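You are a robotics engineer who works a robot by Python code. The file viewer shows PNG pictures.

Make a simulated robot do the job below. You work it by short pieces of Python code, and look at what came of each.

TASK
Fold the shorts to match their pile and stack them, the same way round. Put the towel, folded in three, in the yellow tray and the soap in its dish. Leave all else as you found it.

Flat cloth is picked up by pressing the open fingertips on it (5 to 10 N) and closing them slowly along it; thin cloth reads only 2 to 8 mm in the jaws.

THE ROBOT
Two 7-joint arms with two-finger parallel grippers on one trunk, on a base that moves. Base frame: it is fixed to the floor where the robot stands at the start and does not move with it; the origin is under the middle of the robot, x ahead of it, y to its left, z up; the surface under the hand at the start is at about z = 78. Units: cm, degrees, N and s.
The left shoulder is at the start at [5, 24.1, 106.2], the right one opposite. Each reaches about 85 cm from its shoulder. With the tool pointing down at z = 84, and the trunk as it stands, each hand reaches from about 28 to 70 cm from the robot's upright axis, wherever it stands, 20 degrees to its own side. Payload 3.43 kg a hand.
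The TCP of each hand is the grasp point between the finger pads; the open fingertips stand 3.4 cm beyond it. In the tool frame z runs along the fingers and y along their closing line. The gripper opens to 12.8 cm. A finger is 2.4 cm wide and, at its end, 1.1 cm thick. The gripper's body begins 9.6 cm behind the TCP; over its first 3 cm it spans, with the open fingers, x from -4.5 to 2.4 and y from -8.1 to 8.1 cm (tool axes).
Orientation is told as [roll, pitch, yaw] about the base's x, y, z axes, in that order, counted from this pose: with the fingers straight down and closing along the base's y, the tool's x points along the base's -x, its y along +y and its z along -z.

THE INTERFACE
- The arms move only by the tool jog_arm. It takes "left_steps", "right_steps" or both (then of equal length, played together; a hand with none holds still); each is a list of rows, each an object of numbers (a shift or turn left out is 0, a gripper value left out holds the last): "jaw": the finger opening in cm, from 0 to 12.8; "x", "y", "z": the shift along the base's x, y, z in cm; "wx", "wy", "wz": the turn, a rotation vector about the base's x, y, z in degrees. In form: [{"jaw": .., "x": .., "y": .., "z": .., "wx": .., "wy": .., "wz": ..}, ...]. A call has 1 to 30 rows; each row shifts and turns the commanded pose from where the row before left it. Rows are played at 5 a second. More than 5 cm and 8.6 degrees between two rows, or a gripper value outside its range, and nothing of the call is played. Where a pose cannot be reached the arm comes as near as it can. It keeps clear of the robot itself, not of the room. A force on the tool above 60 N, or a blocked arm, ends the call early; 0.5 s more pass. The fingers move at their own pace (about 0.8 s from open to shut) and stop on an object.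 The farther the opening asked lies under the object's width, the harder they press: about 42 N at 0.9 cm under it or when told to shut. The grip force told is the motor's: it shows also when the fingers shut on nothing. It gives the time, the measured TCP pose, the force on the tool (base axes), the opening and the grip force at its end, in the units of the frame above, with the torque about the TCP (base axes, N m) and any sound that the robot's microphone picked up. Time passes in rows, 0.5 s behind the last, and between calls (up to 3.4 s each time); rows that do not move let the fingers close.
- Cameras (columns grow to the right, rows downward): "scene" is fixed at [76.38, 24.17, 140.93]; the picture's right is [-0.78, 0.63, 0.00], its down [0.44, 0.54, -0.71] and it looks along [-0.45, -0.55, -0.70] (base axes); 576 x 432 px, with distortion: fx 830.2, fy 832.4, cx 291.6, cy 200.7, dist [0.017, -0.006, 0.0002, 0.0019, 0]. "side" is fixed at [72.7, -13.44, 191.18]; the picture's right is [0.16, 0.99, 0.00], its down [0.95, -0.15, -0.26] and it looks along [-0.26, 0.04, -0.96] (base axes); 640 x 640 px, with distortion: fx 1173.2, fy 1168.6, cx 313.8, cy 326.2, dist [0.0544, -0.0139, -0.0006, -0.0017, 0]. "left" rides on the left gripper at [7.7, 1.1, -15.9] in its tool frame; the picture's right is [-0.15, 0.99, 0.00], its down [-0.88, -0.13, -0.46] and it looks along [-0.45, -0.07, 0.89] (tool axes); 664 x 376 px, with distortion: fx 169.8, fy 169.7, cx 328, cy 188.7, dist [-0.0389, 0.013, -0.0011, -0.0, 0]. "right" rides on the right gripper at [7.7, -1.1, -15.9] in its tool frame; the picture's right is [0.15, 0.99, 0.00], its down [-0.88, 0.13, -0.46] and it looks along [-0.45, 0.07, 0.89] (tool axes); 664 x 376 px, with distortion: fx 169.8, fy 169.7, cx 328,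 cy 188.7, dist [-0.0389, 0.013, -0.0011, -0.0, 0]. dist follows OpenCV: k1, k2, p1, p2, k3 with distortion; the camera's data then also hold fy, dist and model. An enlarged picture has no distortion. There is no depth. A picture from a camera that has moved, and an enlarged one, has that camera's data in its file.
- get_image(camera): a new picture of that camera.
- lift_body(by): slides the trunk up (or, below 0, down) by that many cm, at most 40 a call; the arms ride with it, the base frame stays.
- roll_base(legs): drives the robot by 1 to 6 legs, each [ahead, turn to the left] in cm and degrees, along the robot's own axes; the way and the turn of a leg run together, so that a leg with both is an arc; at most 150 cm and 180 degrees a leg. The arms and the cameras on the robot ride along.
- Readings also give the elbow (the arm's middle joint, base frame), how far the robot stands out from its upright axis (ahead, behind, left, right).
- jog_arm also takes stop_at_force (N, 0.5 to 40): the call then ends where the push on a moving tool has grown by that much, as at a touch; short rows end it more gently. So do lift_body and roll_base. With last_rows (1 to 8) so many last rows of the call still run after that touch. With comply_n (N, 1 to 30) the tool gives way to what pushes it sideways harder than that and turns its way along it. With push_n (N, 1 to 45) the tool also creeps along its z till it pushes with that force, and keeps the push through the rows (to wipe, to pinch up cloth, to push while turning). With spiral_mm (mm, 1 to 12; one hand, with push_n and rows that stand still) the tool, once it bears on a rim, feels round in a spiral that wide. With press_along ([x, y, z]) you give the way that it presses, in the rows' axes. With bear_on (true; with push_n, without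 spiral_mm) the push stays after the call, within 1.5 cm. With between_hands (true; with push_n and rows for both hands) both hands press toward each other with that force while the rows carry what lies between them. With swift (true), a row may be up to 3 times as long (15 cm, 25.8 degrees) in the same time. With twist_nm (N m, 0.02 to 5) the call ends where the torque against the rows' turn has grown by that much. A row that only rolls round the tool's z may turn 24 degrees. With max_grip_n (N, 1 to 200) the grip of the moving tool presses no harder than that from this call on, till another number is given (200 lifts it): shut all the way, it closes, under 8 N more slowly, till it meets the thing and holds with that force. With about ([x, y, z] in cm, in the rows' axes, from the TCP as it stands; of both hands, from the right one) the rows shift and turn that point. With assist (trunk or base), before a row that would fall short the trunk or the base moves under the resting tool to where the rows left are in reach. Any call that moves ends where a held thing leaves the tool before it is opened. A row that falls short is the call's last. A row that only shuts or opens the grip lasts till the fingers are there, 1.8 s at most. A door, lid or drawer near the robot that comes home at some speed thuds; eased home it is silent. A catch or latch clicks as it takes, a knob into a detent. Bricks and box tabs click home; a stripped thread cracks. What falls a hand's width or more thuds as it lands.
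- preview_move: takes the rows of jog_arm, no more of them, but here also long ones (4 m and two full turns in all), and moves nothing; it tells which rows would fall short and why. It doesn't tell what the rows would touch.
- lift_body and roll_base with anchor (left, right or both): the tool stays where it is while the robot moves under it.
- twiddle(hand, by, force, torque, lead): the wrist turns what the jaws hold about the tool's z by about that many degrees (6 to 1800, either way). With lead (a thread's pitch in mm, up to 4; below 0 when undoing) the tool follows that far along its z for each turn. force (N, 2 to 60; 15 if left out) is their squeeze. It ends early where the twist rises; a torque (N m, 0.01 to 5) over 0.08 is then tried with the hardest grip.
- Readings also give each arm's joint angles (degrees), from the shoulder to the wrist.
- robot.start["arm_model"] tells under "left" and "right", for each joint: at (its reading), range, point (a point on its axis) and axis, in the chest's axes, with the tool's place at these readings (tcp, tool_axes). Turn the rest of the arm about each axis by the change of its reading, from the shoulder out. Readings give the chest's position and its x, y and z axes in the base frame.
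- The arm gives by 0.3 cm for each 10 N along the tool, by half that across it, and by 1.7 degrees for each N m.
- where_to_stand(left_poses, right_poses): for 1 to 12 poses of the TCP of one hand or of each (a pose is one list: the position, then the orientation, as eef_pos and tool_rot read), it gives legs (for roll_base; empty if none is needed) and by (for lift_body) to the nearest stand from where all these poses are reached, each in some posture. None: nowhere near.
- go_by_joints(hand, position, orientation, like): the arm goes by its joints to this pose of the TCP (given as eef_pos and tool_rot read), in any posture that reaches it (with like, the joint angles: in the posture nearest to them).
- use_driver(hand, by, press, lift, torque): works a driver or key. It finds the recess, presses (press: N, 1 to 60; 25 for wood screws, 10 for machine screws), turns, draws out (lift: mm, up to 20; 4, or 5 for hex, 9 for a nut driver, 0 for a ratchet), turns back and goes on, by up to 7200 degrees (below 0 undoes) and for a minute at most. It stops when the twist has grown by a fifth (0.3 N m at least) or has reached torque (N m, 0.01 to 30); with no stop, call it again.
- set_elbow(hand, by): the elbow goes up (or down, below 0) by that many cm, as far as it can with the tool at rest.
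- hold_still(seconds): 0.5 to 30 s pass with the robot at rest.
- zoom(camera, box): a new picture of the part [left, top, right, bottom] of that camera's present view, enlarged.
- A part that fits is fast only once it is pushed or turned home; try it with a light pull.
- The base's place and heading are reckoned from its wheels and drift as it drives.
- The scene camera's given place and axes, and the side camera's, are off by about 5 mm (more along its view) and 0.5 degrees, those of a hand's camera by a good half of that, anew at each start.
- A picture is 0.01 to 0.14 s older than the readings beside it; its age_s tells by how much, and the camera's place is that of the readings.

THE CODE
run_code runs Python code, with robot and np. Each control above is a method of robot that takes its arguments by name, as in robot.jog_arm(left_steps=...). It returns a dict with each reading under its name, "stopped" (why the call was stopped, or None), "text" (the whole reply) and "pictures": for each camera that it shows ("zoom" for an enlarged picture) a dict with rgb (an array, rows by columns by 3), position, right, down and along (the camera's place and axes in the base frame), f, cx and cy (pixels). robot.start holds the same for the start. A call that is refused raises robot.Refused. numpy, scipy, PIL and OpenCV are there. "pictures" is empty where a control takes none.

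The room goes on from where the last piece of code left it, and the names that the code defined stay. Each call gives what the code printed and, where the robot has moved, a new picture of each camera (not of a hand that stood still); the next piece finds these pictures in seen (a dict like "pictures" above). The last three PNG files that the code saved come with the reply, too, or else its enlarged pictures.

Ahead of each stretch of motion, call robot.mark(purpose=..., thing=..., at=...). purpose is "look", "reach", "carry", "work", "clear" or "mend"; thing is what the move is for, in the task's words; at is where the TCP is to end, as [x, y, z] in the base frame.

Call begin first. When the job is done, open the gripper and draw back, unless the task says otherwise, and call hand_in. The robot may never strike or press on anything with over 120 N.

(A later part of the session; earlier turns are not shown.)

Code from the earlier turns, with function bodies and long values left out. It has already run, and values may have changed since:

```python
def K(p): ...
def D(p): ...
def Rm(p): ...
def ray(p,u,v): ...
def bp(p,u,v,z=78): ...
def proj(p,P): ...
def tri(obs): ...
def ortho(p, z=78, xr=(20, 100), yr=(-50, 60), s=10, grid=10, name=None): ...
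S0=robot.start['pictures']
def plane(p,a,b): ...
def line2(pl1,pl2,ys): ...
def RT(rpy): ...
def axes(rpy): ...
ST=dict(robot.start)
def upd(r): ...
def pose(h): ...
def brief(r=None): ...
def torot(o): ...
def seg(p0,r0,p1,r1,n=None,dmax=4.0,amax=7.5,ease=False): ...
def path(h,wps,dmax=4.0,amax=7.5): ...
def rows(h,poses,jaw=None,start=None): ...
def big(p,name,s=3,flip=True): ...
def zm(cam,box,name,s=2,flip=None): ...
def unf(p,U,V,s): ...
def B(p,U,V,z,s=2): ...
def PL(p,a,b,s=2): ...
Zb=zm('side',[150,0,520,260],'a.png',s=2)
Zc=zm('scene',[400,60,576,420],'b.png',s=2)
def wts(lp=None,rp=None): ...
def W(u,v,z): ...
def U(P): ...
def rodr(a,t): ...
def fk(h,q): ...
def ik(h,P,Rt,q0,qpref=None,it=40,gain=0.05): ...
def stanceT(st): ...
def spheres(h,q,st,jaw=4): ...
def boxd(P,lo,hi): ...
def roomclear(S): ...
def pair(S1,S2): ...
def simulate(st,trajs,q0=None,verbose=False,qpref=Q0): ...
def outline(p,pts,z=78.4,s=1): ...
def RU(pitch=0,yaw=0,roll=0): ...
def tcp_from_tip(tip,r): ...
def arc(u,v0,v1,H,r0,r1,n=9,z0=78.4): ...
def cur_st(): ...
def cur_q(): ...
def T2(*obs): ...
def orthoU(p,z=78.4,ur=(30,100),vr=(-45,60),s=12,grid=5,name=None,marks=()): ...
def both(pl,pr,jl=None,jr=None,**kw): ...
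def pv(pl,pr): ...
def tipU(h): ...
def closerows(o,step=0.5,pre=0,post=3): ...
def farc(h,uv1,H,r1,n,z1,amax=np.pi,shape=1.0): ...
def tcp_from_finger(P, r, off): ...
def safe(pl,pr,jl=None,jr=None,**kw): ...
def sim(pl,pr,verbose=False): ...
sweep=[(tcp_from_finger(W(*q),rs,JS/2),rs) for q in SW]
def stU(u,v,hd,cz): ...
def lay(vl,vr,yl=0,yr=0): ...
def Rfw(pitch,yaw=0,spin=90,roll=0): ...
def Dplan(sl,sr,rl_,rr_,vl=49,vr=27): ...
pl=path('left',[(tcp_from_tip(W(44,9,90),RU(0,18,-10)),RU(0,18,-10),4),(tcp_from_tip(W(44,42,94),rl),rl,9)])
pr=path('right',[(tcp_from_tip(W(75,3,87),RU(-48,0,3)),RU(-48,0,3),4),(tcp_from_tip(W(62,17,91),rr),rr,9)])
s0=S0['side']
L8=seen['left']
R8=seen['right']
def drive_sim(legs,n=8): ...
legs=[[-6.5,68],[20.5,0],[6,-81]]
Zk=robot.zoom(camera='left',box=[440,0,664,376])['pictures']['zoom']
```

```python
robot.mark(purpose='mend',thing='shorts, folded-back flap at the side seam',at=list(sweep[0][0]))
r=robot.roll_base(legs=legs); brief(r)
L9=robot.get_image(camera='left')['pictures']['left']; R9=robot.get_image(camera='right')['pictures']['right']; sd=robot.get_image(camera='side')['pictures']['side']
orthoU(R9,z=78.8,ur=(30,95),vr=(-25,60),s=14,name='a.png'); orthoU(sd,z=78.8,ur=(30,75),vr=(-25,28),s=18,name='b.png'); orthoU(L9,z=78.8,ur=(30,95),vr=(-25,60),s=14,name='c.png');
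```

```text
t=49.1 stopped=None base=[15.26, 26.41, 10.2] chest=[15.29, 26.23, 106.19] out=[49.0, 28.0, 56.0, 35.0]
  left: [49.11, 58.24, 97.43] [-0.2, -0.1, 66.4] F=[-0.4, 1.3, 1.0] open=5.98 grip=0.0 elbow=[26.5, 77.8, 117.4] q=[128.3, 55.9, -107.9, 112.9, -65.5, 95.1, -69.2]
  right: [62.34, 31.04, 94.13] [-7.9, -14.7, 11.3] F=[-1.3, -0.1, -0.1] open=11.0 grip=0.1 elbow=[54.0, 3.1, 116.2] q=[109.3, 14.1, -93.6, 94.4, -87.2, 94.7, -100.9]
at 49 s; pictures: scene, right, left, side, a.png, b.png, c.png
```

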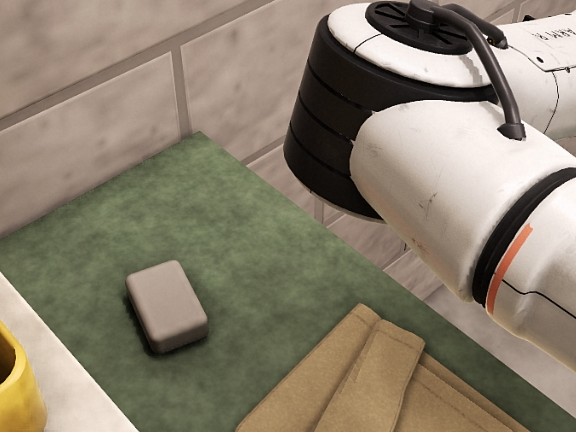

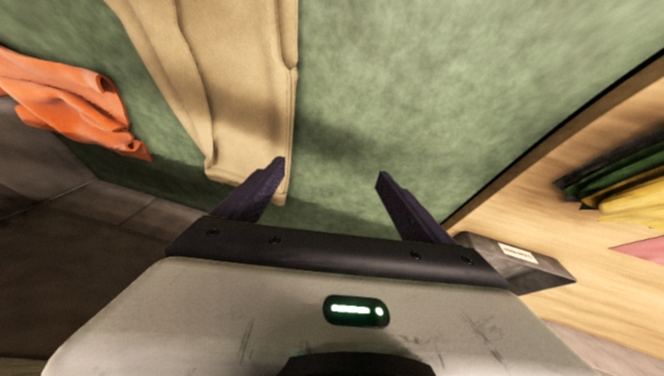

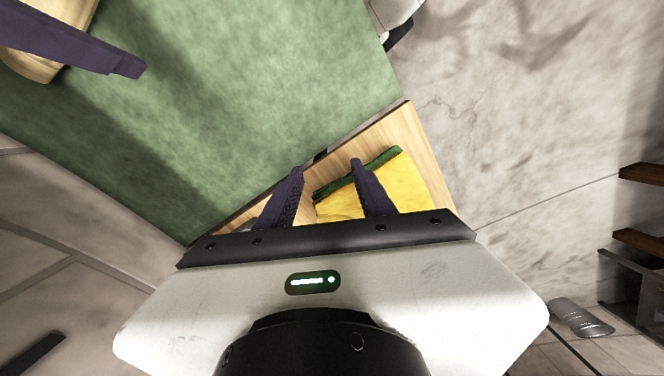

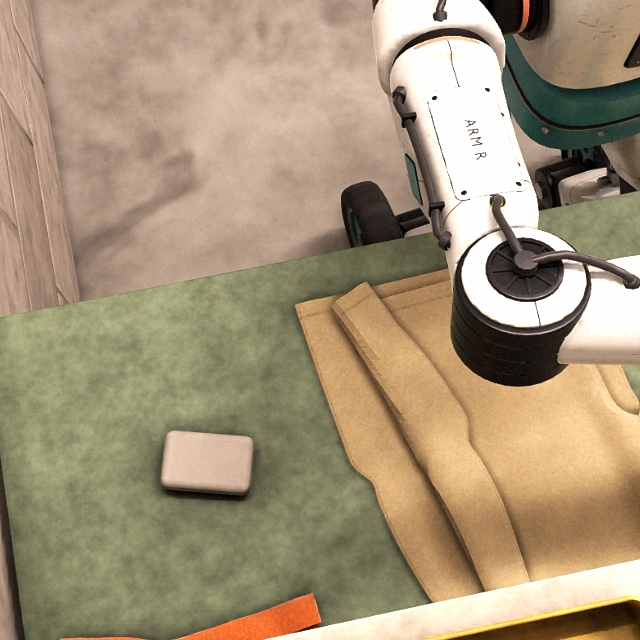

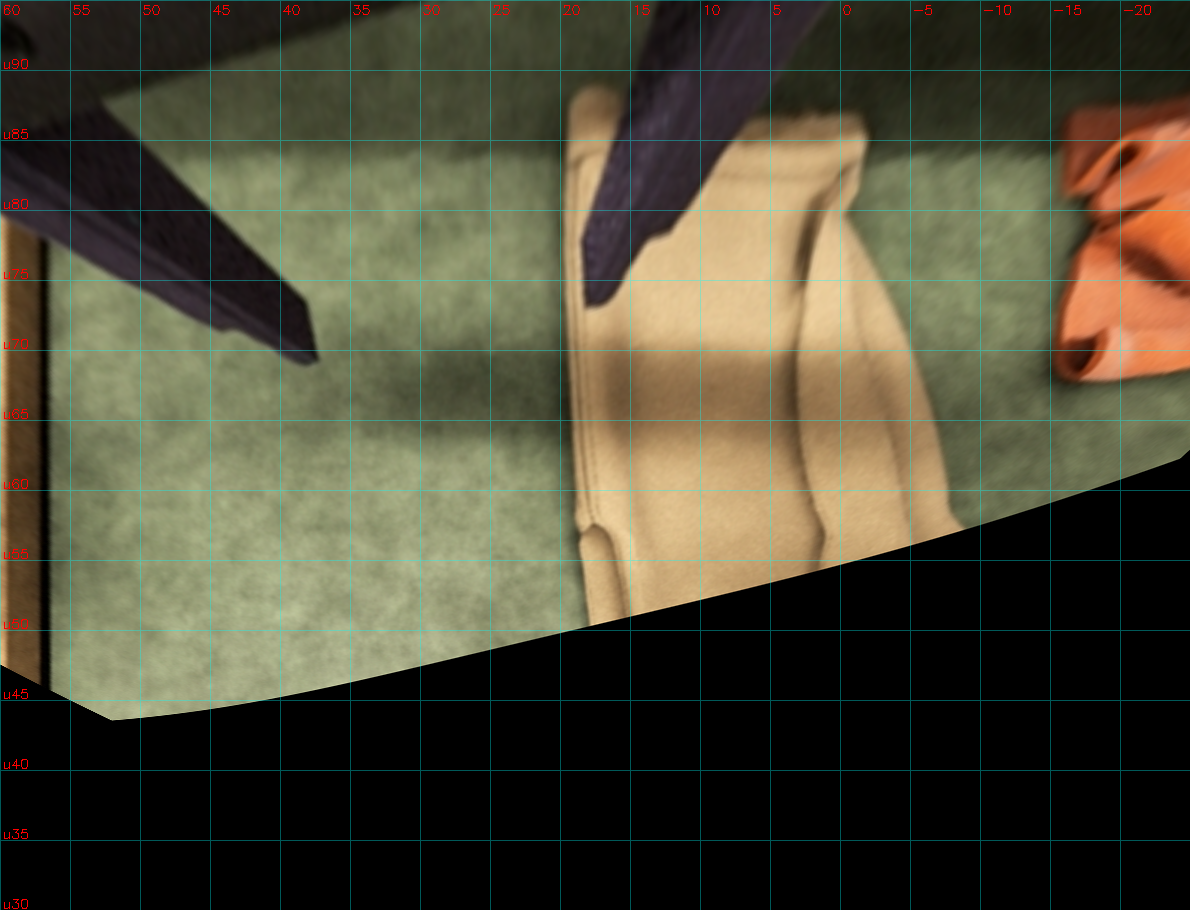

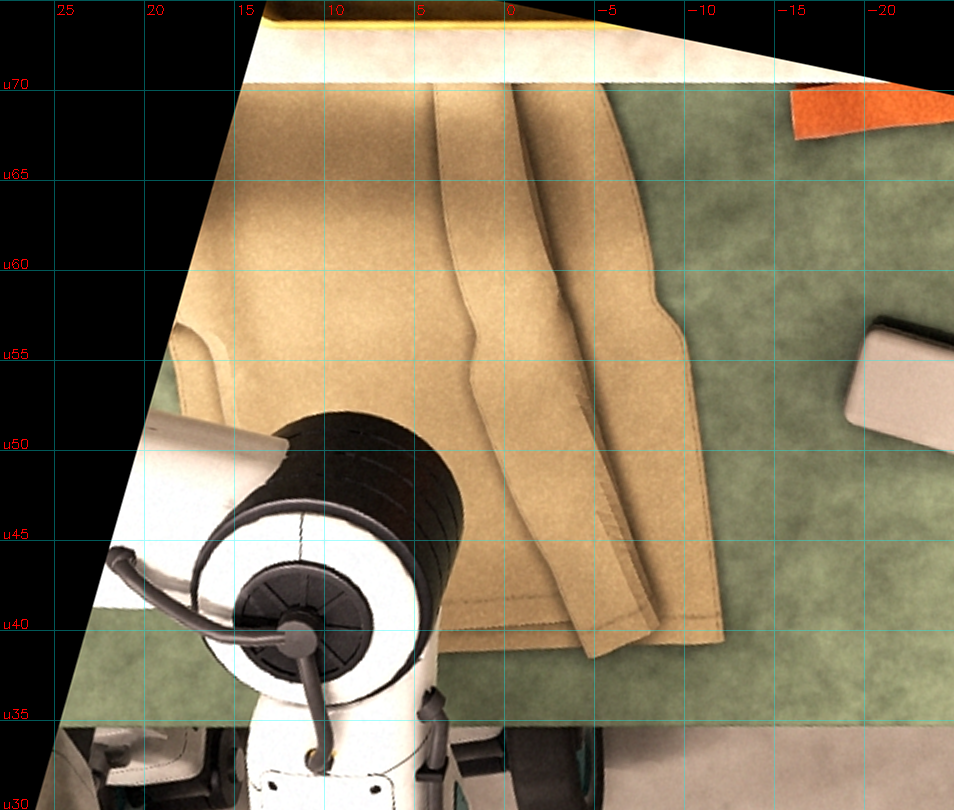

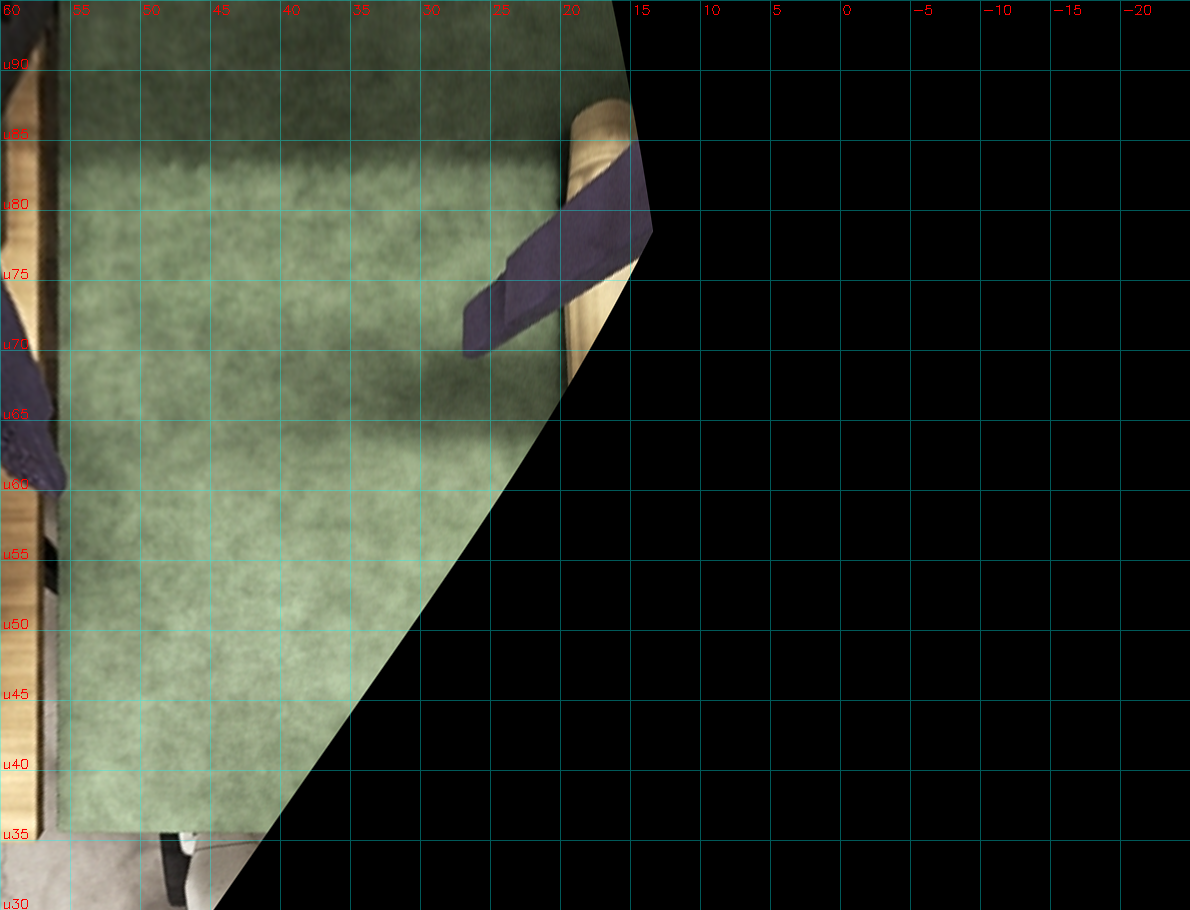

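```python
rs=RU(-8,6,-14); JS=10.0
def FP(u,v,z): return tcp_from_finger(W(u,v,z),rs,JS/2)
pr=path('right',[(FP(62.5,9,83.5),rs,6),(FP(62,5.5,79.8),rs,3),(FP(62,4,78.95),rs,2),(FP(61.8,1.0,78.95),rs,4),(FP(61.5,-0.8,79.3),rs,2)])
print(sim(None,pr))
r=safe(None,pr,jr=JS)
zm('right',[200,60,460,230],'a.png');
```

```text
{'lerr': 0.0, 'lshelf': 11.6, 'lwall': 88.7, 'lq4': 113.0, 'llim': 19.9, 'rerr': 0.0, 'rshelf': 5.4, 'rwall': 14.4, 'rq4': 100.0, 'rlim': 23.5, 'pair': 15.6}
t=52.9 stopped=None base=[15.27, 26.41, 10.1] chest=[15.3, 26.23, 106.28] out=[46.0, 28.0, 56.0, 59.0]
  left: [49.11, 58.25, 97.42] [-0.2, 0.0, 66.4] F=[-0.5, 0.6, 0.3] open=5.98 grip=0.1 elbow=[26.5, 77.8, 117.5] q=[128.2, 56.0, -108.0, 113.0, -65.6, 95.0, -69.2]
  right: [61.45, -1.96, 83.74] [-14.1, -8.2, 8.8] F=[-1.0, 0.5, -0.1] open=10.0 grip=0.1 elbow=[41.7, -22.4, 108.7] q=[103.3, 69.8, -105.0, 122.6, -102.3, 92.3, -125.0]
  >> right joints allow a turn about the tool's z of: [300.0, -40.0]
at 53 s; pictures: scene, right, side, a.png
```

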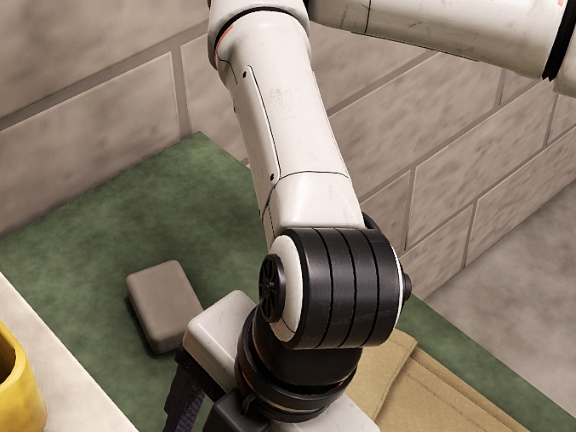

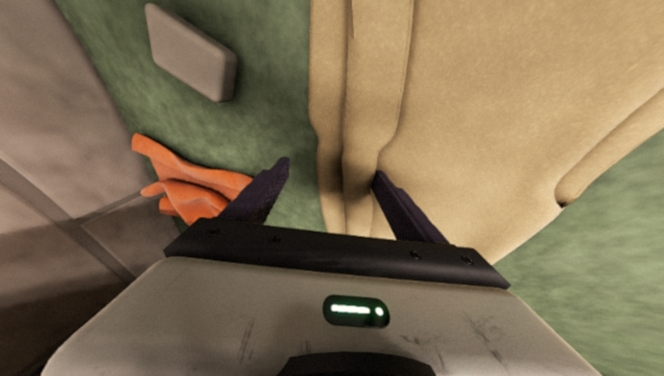

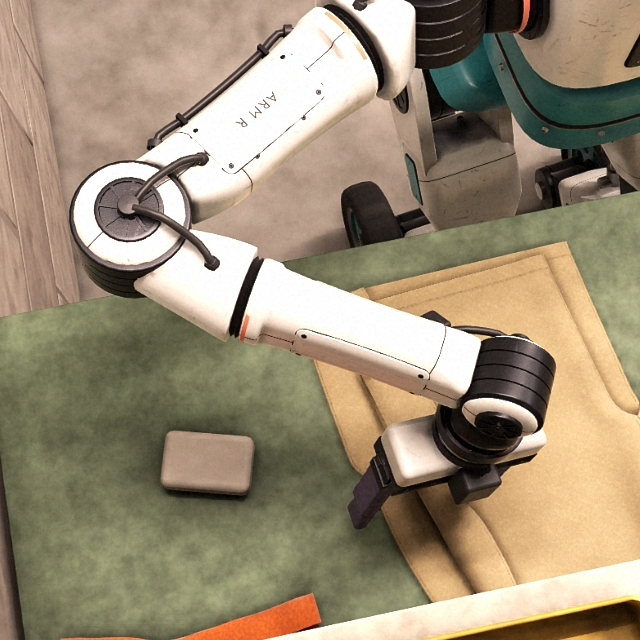

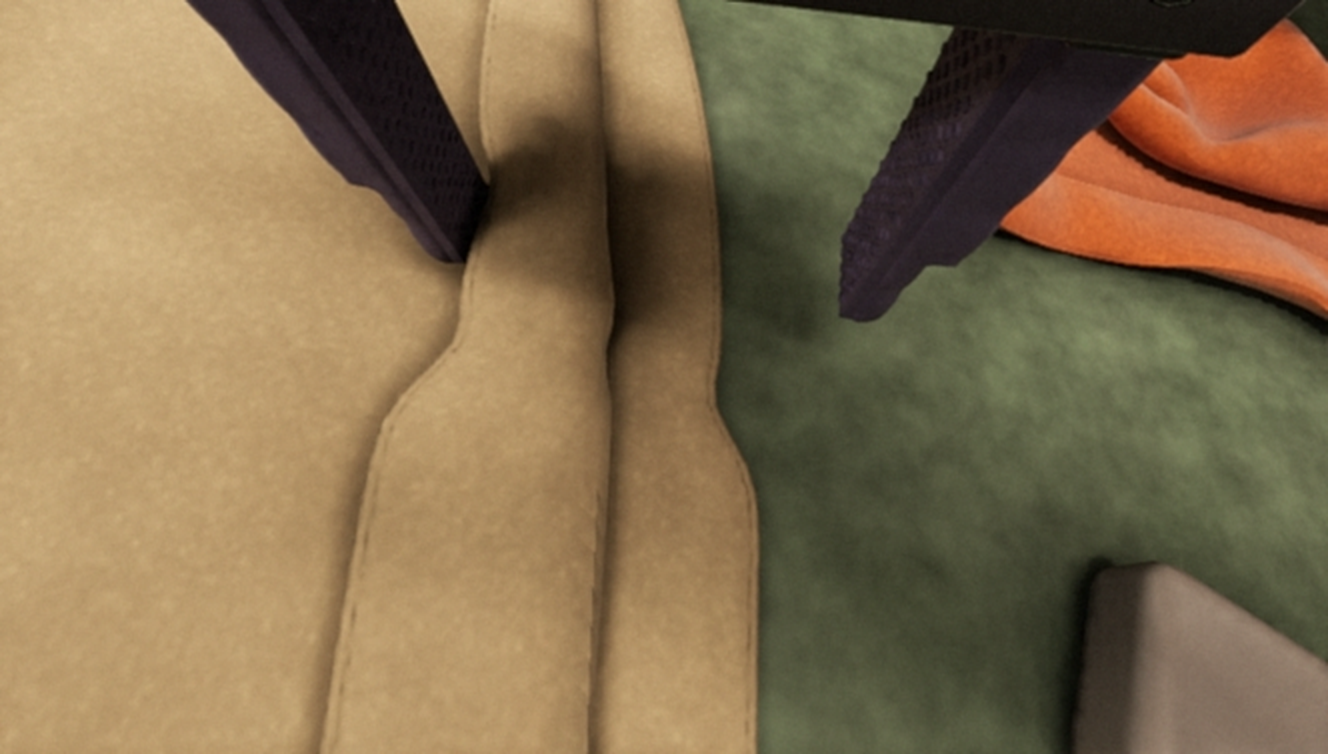

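```python
pr=path('right',[(FP(61,-3.5,79.7),rs,3),(FP(60,-6.5,79.9),rs,3),(FP(59,-10,80.1),rs,3),(FP(58.8,-11.5,81),rs,2)])
print(sim(None,pr))
r=safe(None,pr,jr=JS)
zm('right',[200,0,520,230],'a.png');
```

```text
{'lerr': 0.0, 'lshelf': 11.6, 'lwall': 88.7, 'lq4': 113.2, 'llim': 20.0, 'rerr': 0.0, 'rshelf': 7.7, 'rwall': 10.4, 'rq4': 122.5, 'rlim': 20.6, 'pair': 36.2}
t=56.1 stopped=None base=[15.27, 26.41, 10.1] chest=[15.3, 26.24, 106.28] out=[46.0, 28.0, 56.0, 61.0]
  left: [49.11, 58.25, 97.42] [-0.2, 0.0, 66.4] F=[-0.5, 0.8, 0.4] open=5.98 grip=0.0 elbow=[26.5, 77.8, 117.5] q=[128.2, 56.0, -108.0, 113.0, -65.6, 95.0, -69.2]
  right: [59.23, -12.6, 85.51] [-13.8, -7.9, 8.8] F=[-1.0, -0.8, 0.4] open=10.0 grip=0.2 elbow=[32.2, -26.7, 106.4] q=[105.1, 89.8, -101.2, 122.9, -103.7, 94.7, -145.3]
  >> right joints allow a turn about the tool's z of: [310.0, -20.0]
at 56 s; pictures: scene, right, side, a.png
```

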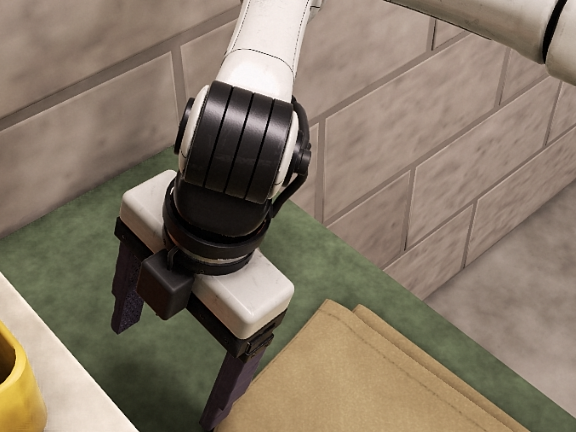

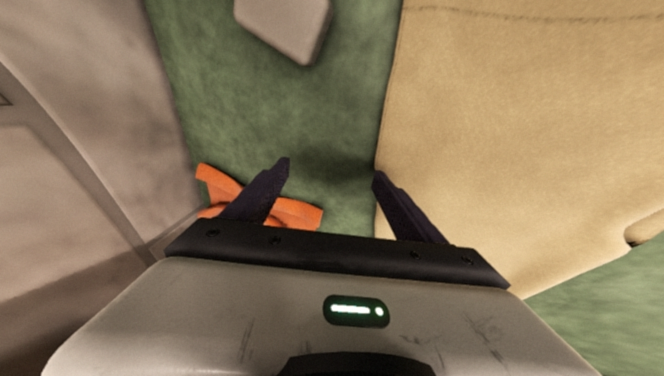

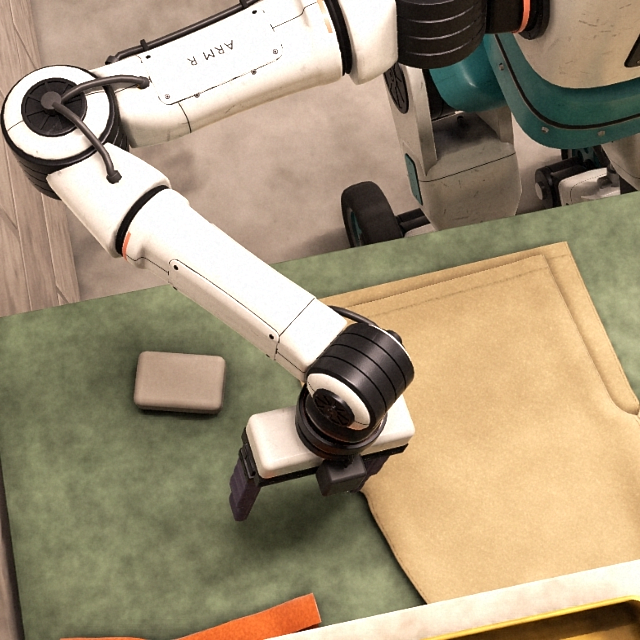

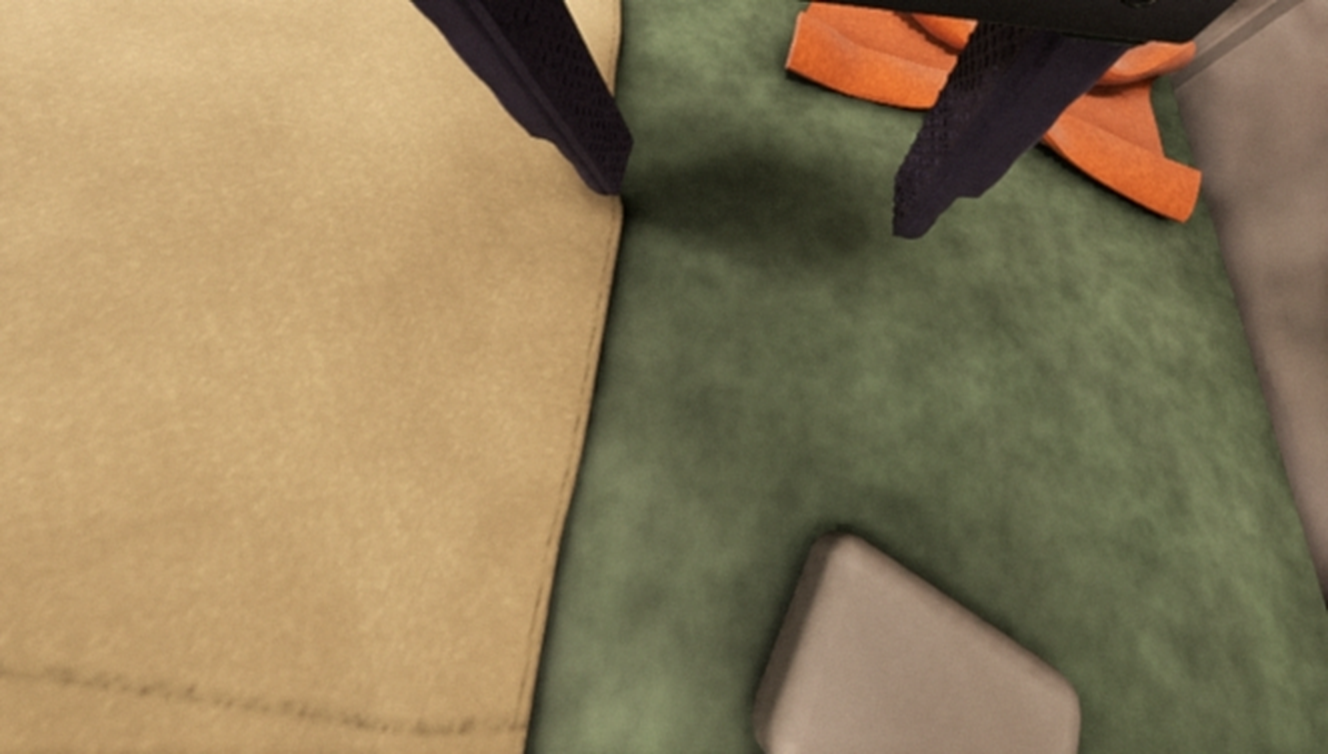

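```python
R10=robot.get_image(camera='right')['pictures']['right']; sd=robot.get_image(camera='side')['pictures']['side']
orthoU(R10,z=78.7,ur=(30,80),vr=(-35,28),s=18,name='a.png'); orthoU(sd,z=78.7,ur=(30,75),vr=(-35,28),s=18,name='b.png')
zm('scene',[150,230,480,432],'c.png');
```

```text
at 56 s; pictures: a.png, b.png, c.png
```

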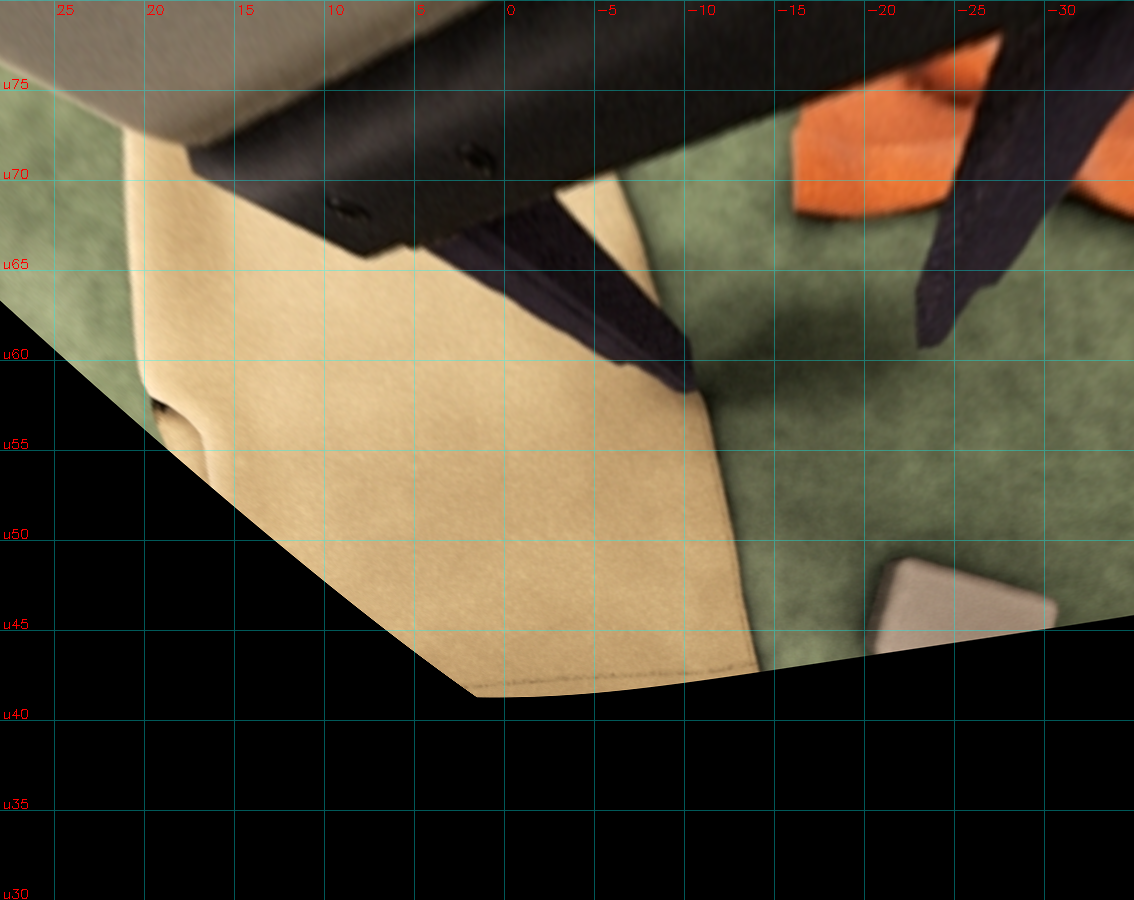

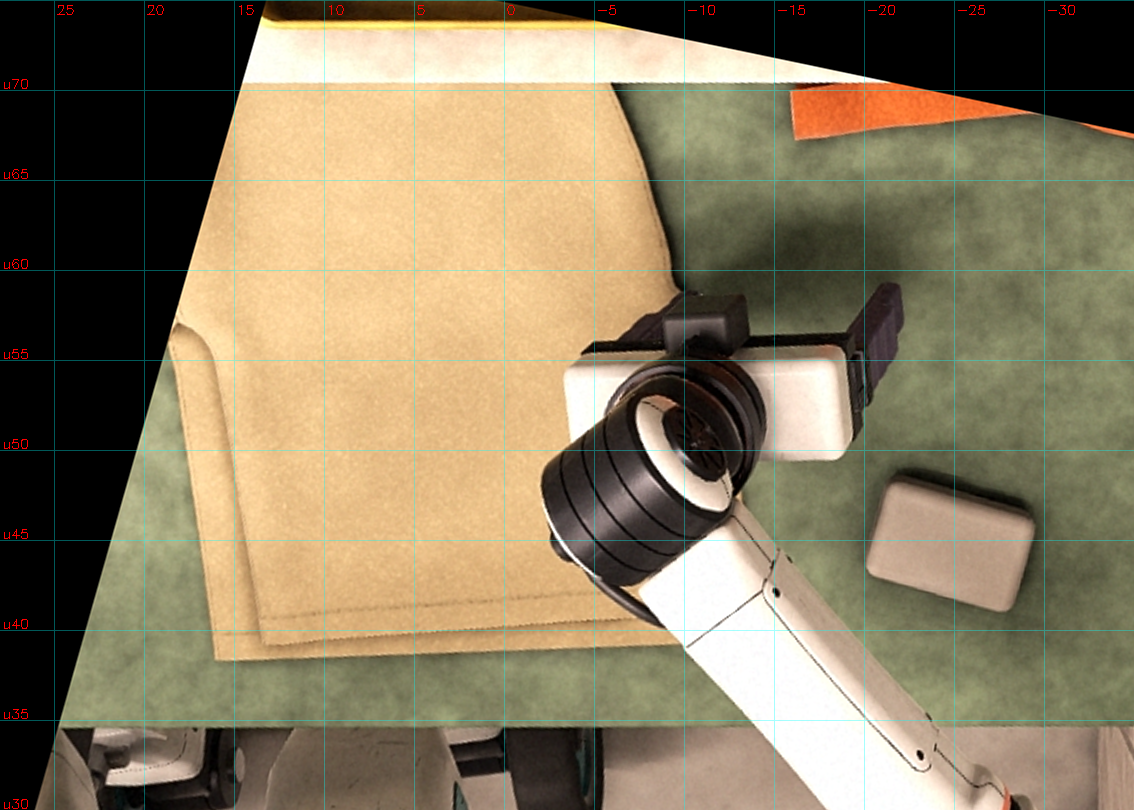

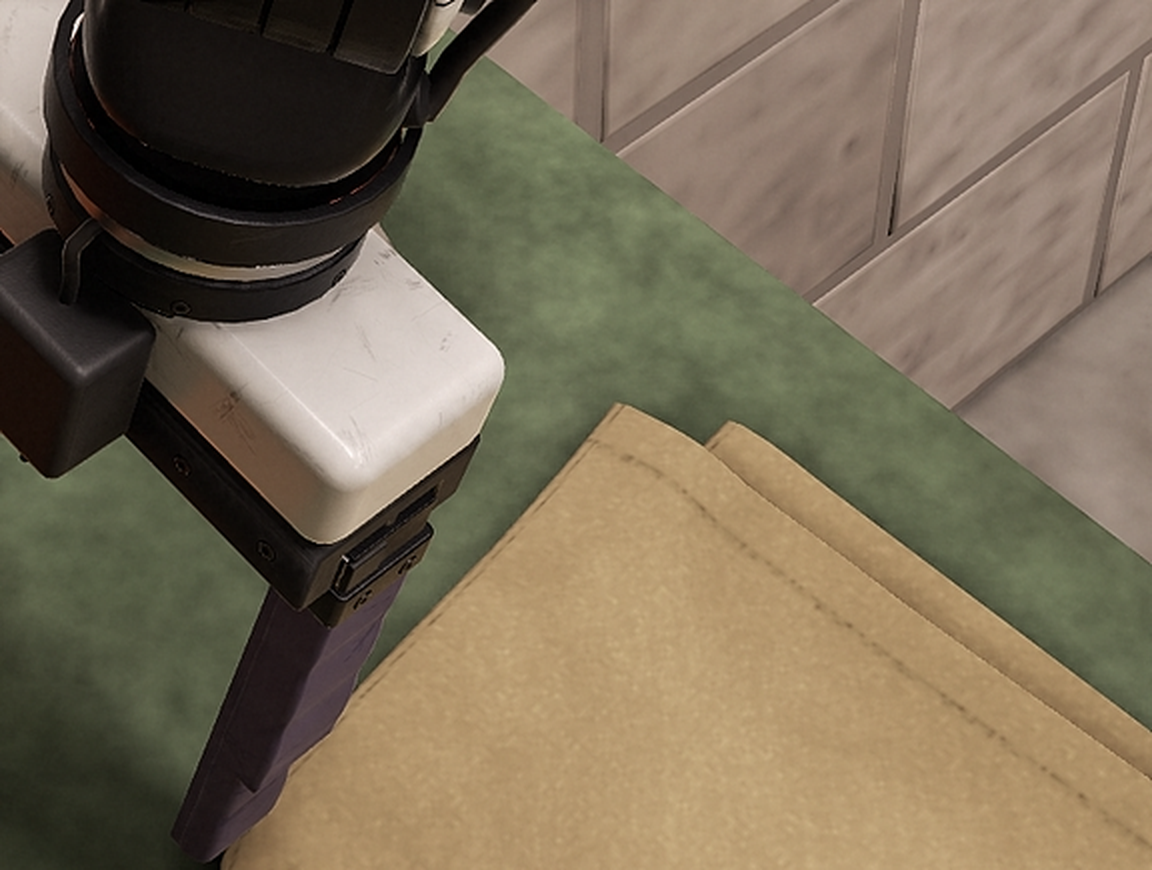

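```python
rDl=Rfw(0,1.5,90,-12); rDr=Rfw(0,1.5,-90,12)
GL=(59.9,13.8); GR=(60.5,-5.0)
pl=path('left',[(tcp_from_tip(W(58,22,87),Rfw(0,0,84,-10)),Rfw(0,0,84,-10),10),(tcp_from_tip(W(*GL,82.5),rDl),rDl,4),(tcp_from_tip(W(*GL,79.6),rDl),rDl,3)])
pr=path('right',[(tcp_from_tip(W(59.5,-13,85.5),RU(-5,-20,-6)),RU(-5,-20,-6),4),(tcp_from_tip(W(*GR,82.5),rDr),rDr,10),(tcp_from_tip(W(*GR,79.5),rDr),rDr,3)])
print(sim(pl,pr))
robot.mark(purpose='reach',thing='shorts, mid line for the cross fold',at=list(pl[-1][0]))
r=safe(pl,pr,jl=6.0,jr=6.0)
print(tipU('left'),tipU('right'))
zm('left',[230,80,450,230],'a.png'); zm('right',[220,80,440,230],'b.png');
```

```text
{'lerr': 0.0, 'lshelf': 4.6, 'lwall': 51.9, 'lq4': 72.4, 'llim': 13.4, 'rerr': 0.0, 'rshelf': 3.8, 'rwall': 10.6, 'rq4': 108.9, 'rlim': 14.4, 'pair': 6.1}
t=59.9 stopped=None base=[15.27, 26.41, 10.1] chest=[15.3, 26.24, 106.28] out=[48.0, 28.0, 30.0, 60.0]
  left: [59.1, 17.3, 82.89] [-0.1, 11.9, 94.1] F=[-0.1, 2.7, 3.7] open=5.98 grip=0.0 elbow=[46.0, 48.4, 113.5] q=[105.1, -11.2, -109.3, 72.6, -64.5, 62.8, -19.5]
  right: [60.68, -2.73, 82.86] [-0.3, 11.9, -85.8] F=[0.0, 1.8, -1.6] open=6.0 grip=0.1 elbow=[36.8, -25.1, 107.2] q=[101.1, 80.7, -102.9, 110.1, -79.0, 81.0, -55.7]
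  >> left joints allow a turn about the tool's z of: [150.0, -100.0] | right joints allow a turn about the tool's z of: [220.0, -110.0]
[59.9  13.69 79.56] [60.44 -4.99 79.53]
at 60 s; pictures: scene, right, left, side, a.png, b.png
```

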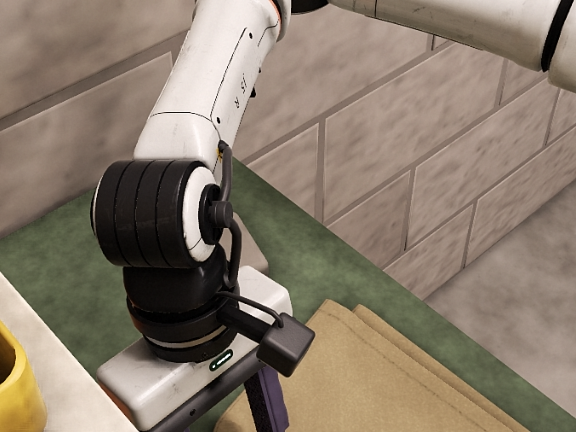

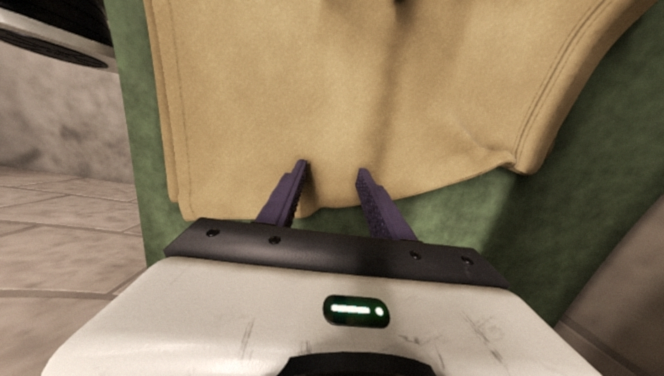

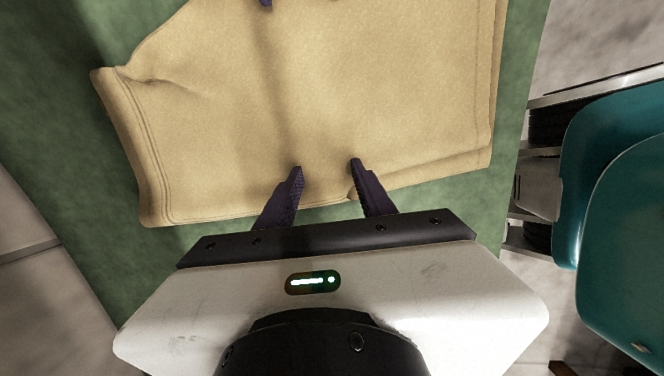

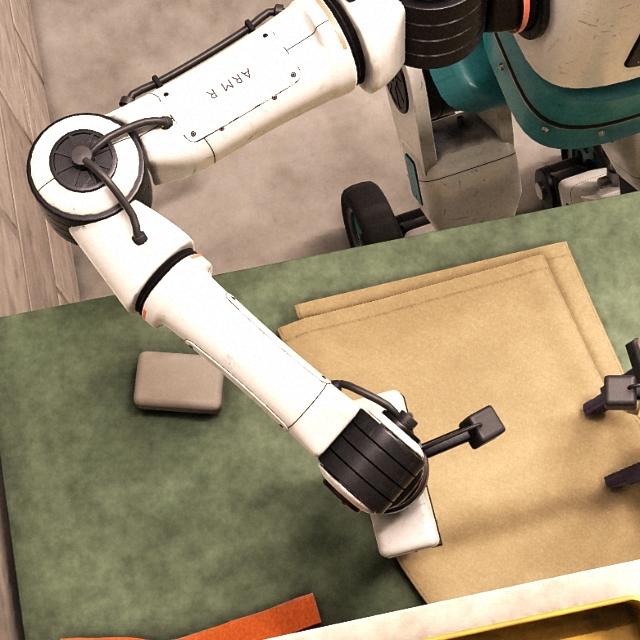

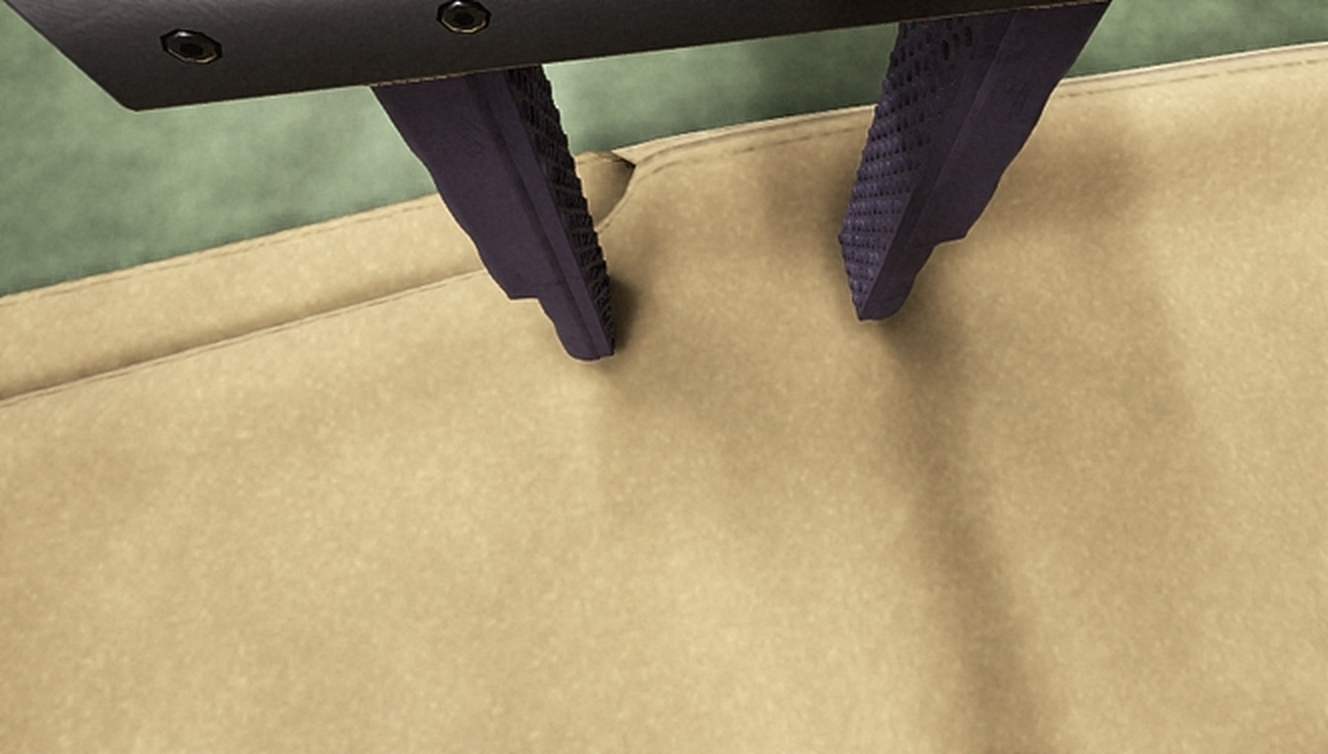

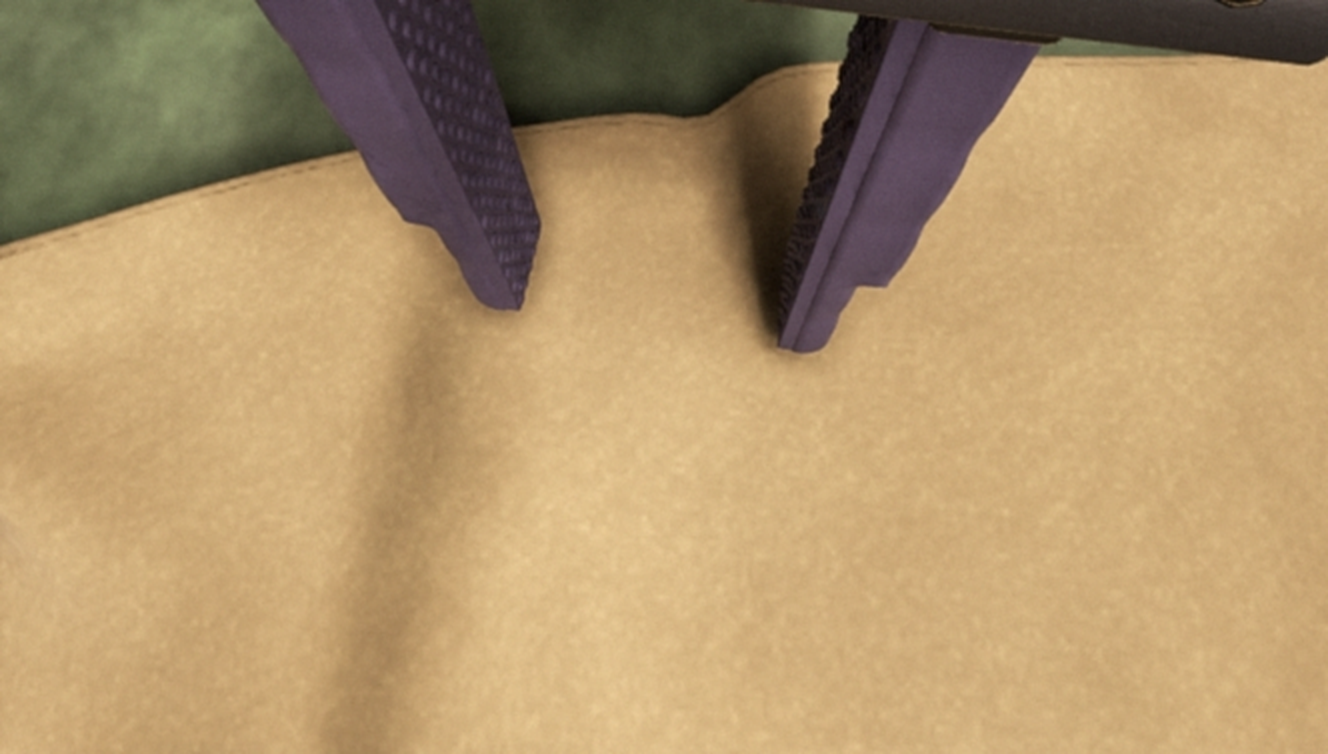

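```python
dn=[{'z':-0.25}]*2+[{}]*7
r=robot.jog_arm(left_steps=dn,right_steps=dn,push_n=9.5,press_along=[0,0,-1]); brief(r)
print(tipU('left'),tipU('right'))
fl,fr=ST['left_ft_force'][2],ST['right_ft_force'][2]
if min(fl,fr)>7:
    cr=[{'jaw':j} for j in (5.4,4.8,4.2,3.6,3.0,2.4,1.8,0)]+[{}]*2
    r=robot.jog_arm(left_steps=cr,right_steps=cr,push_n=9.5,press_along=[0,0,-1]); brief(r)
zm('left',[230,80,450,230],'a.png'); zm('right',[220,80,440,230],'b.png');
```

```text
t=61.9 stopped=None base=[15.27, 26.41, 10.1] chest=[15.2, 26.27, 106.28] out=[48.0, 28.0, 30.0, 60.0]
  left: [59.0, 17.34, 82.0] [-0.3, 12.0, 94.1] F=[0.3, 2.6, 8.9] open=5.98 grip=0.3 elbow=[46.1, 48.4, 113.0] q=[104.2, -11.2, -110.0, 72.8, -65.2, 61.8, -19.2]
  right: [60.68, -2.72, 82.01] [-0.1, 11.8, -85.8] F=[-1.7, -0.2, 9.3] open=5.98 grip=0.1 elbow=[36.8, -25.1, 107.0] q=[99.8, 80.6, -103.1, 110.1, -79.8, 79.5, -55.8]
  >> left_mean force: [0.18, 2.33, 6.17] | right_mean force: [-2.01, -0.15, 10.72] | left joints allow a turn about the tool's z of: [150.0, -110.0] | right joints allow a turn about the tool's z of: [220.0, -110.0]
[59.81 13.73 78.67] [60.45 -4.99 78.68]
t=70.5 stopped=None base=[15.27, 26.41, 10.1] chest=[15.2, 26.28, 106.28] out=[48.0, 28.0, 30.0, 60.0]
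  left: [59.04, 17.25, 81.98] [-0.1, 11.8, 94.5] F=[-1.2, 1.0, 8.6] open=0.7 grip=19.8 elbow=[46.1, 48.2, 112.9] q=[104.1, -11.6, -109.9, 72.2, -65.2, 62.2, -19.1]
  right: [60.7, -2.67, 82.07] [-0.1, 12.2, -85.8] F=[1.4, 1.4, 9.6] open=0.92 grip=41.6 elbow=[36.8, -25.1, 107.0] q=[99.4, 80.7, -102.7, 109.9, -79.4, 79.5, -56.1]
  >> left_mean force: [-0.83, 1.51, 9.32] | right_mean force: [0.59, 1.26, 9.5] | left joints allow a turn about the tool's z of: [150.0, -110.0] | right joints allow a turn about the tool's z of: [220.0, -110.0]
at 71 s; pictures: scene, right, left, side, a.png, b.png
```

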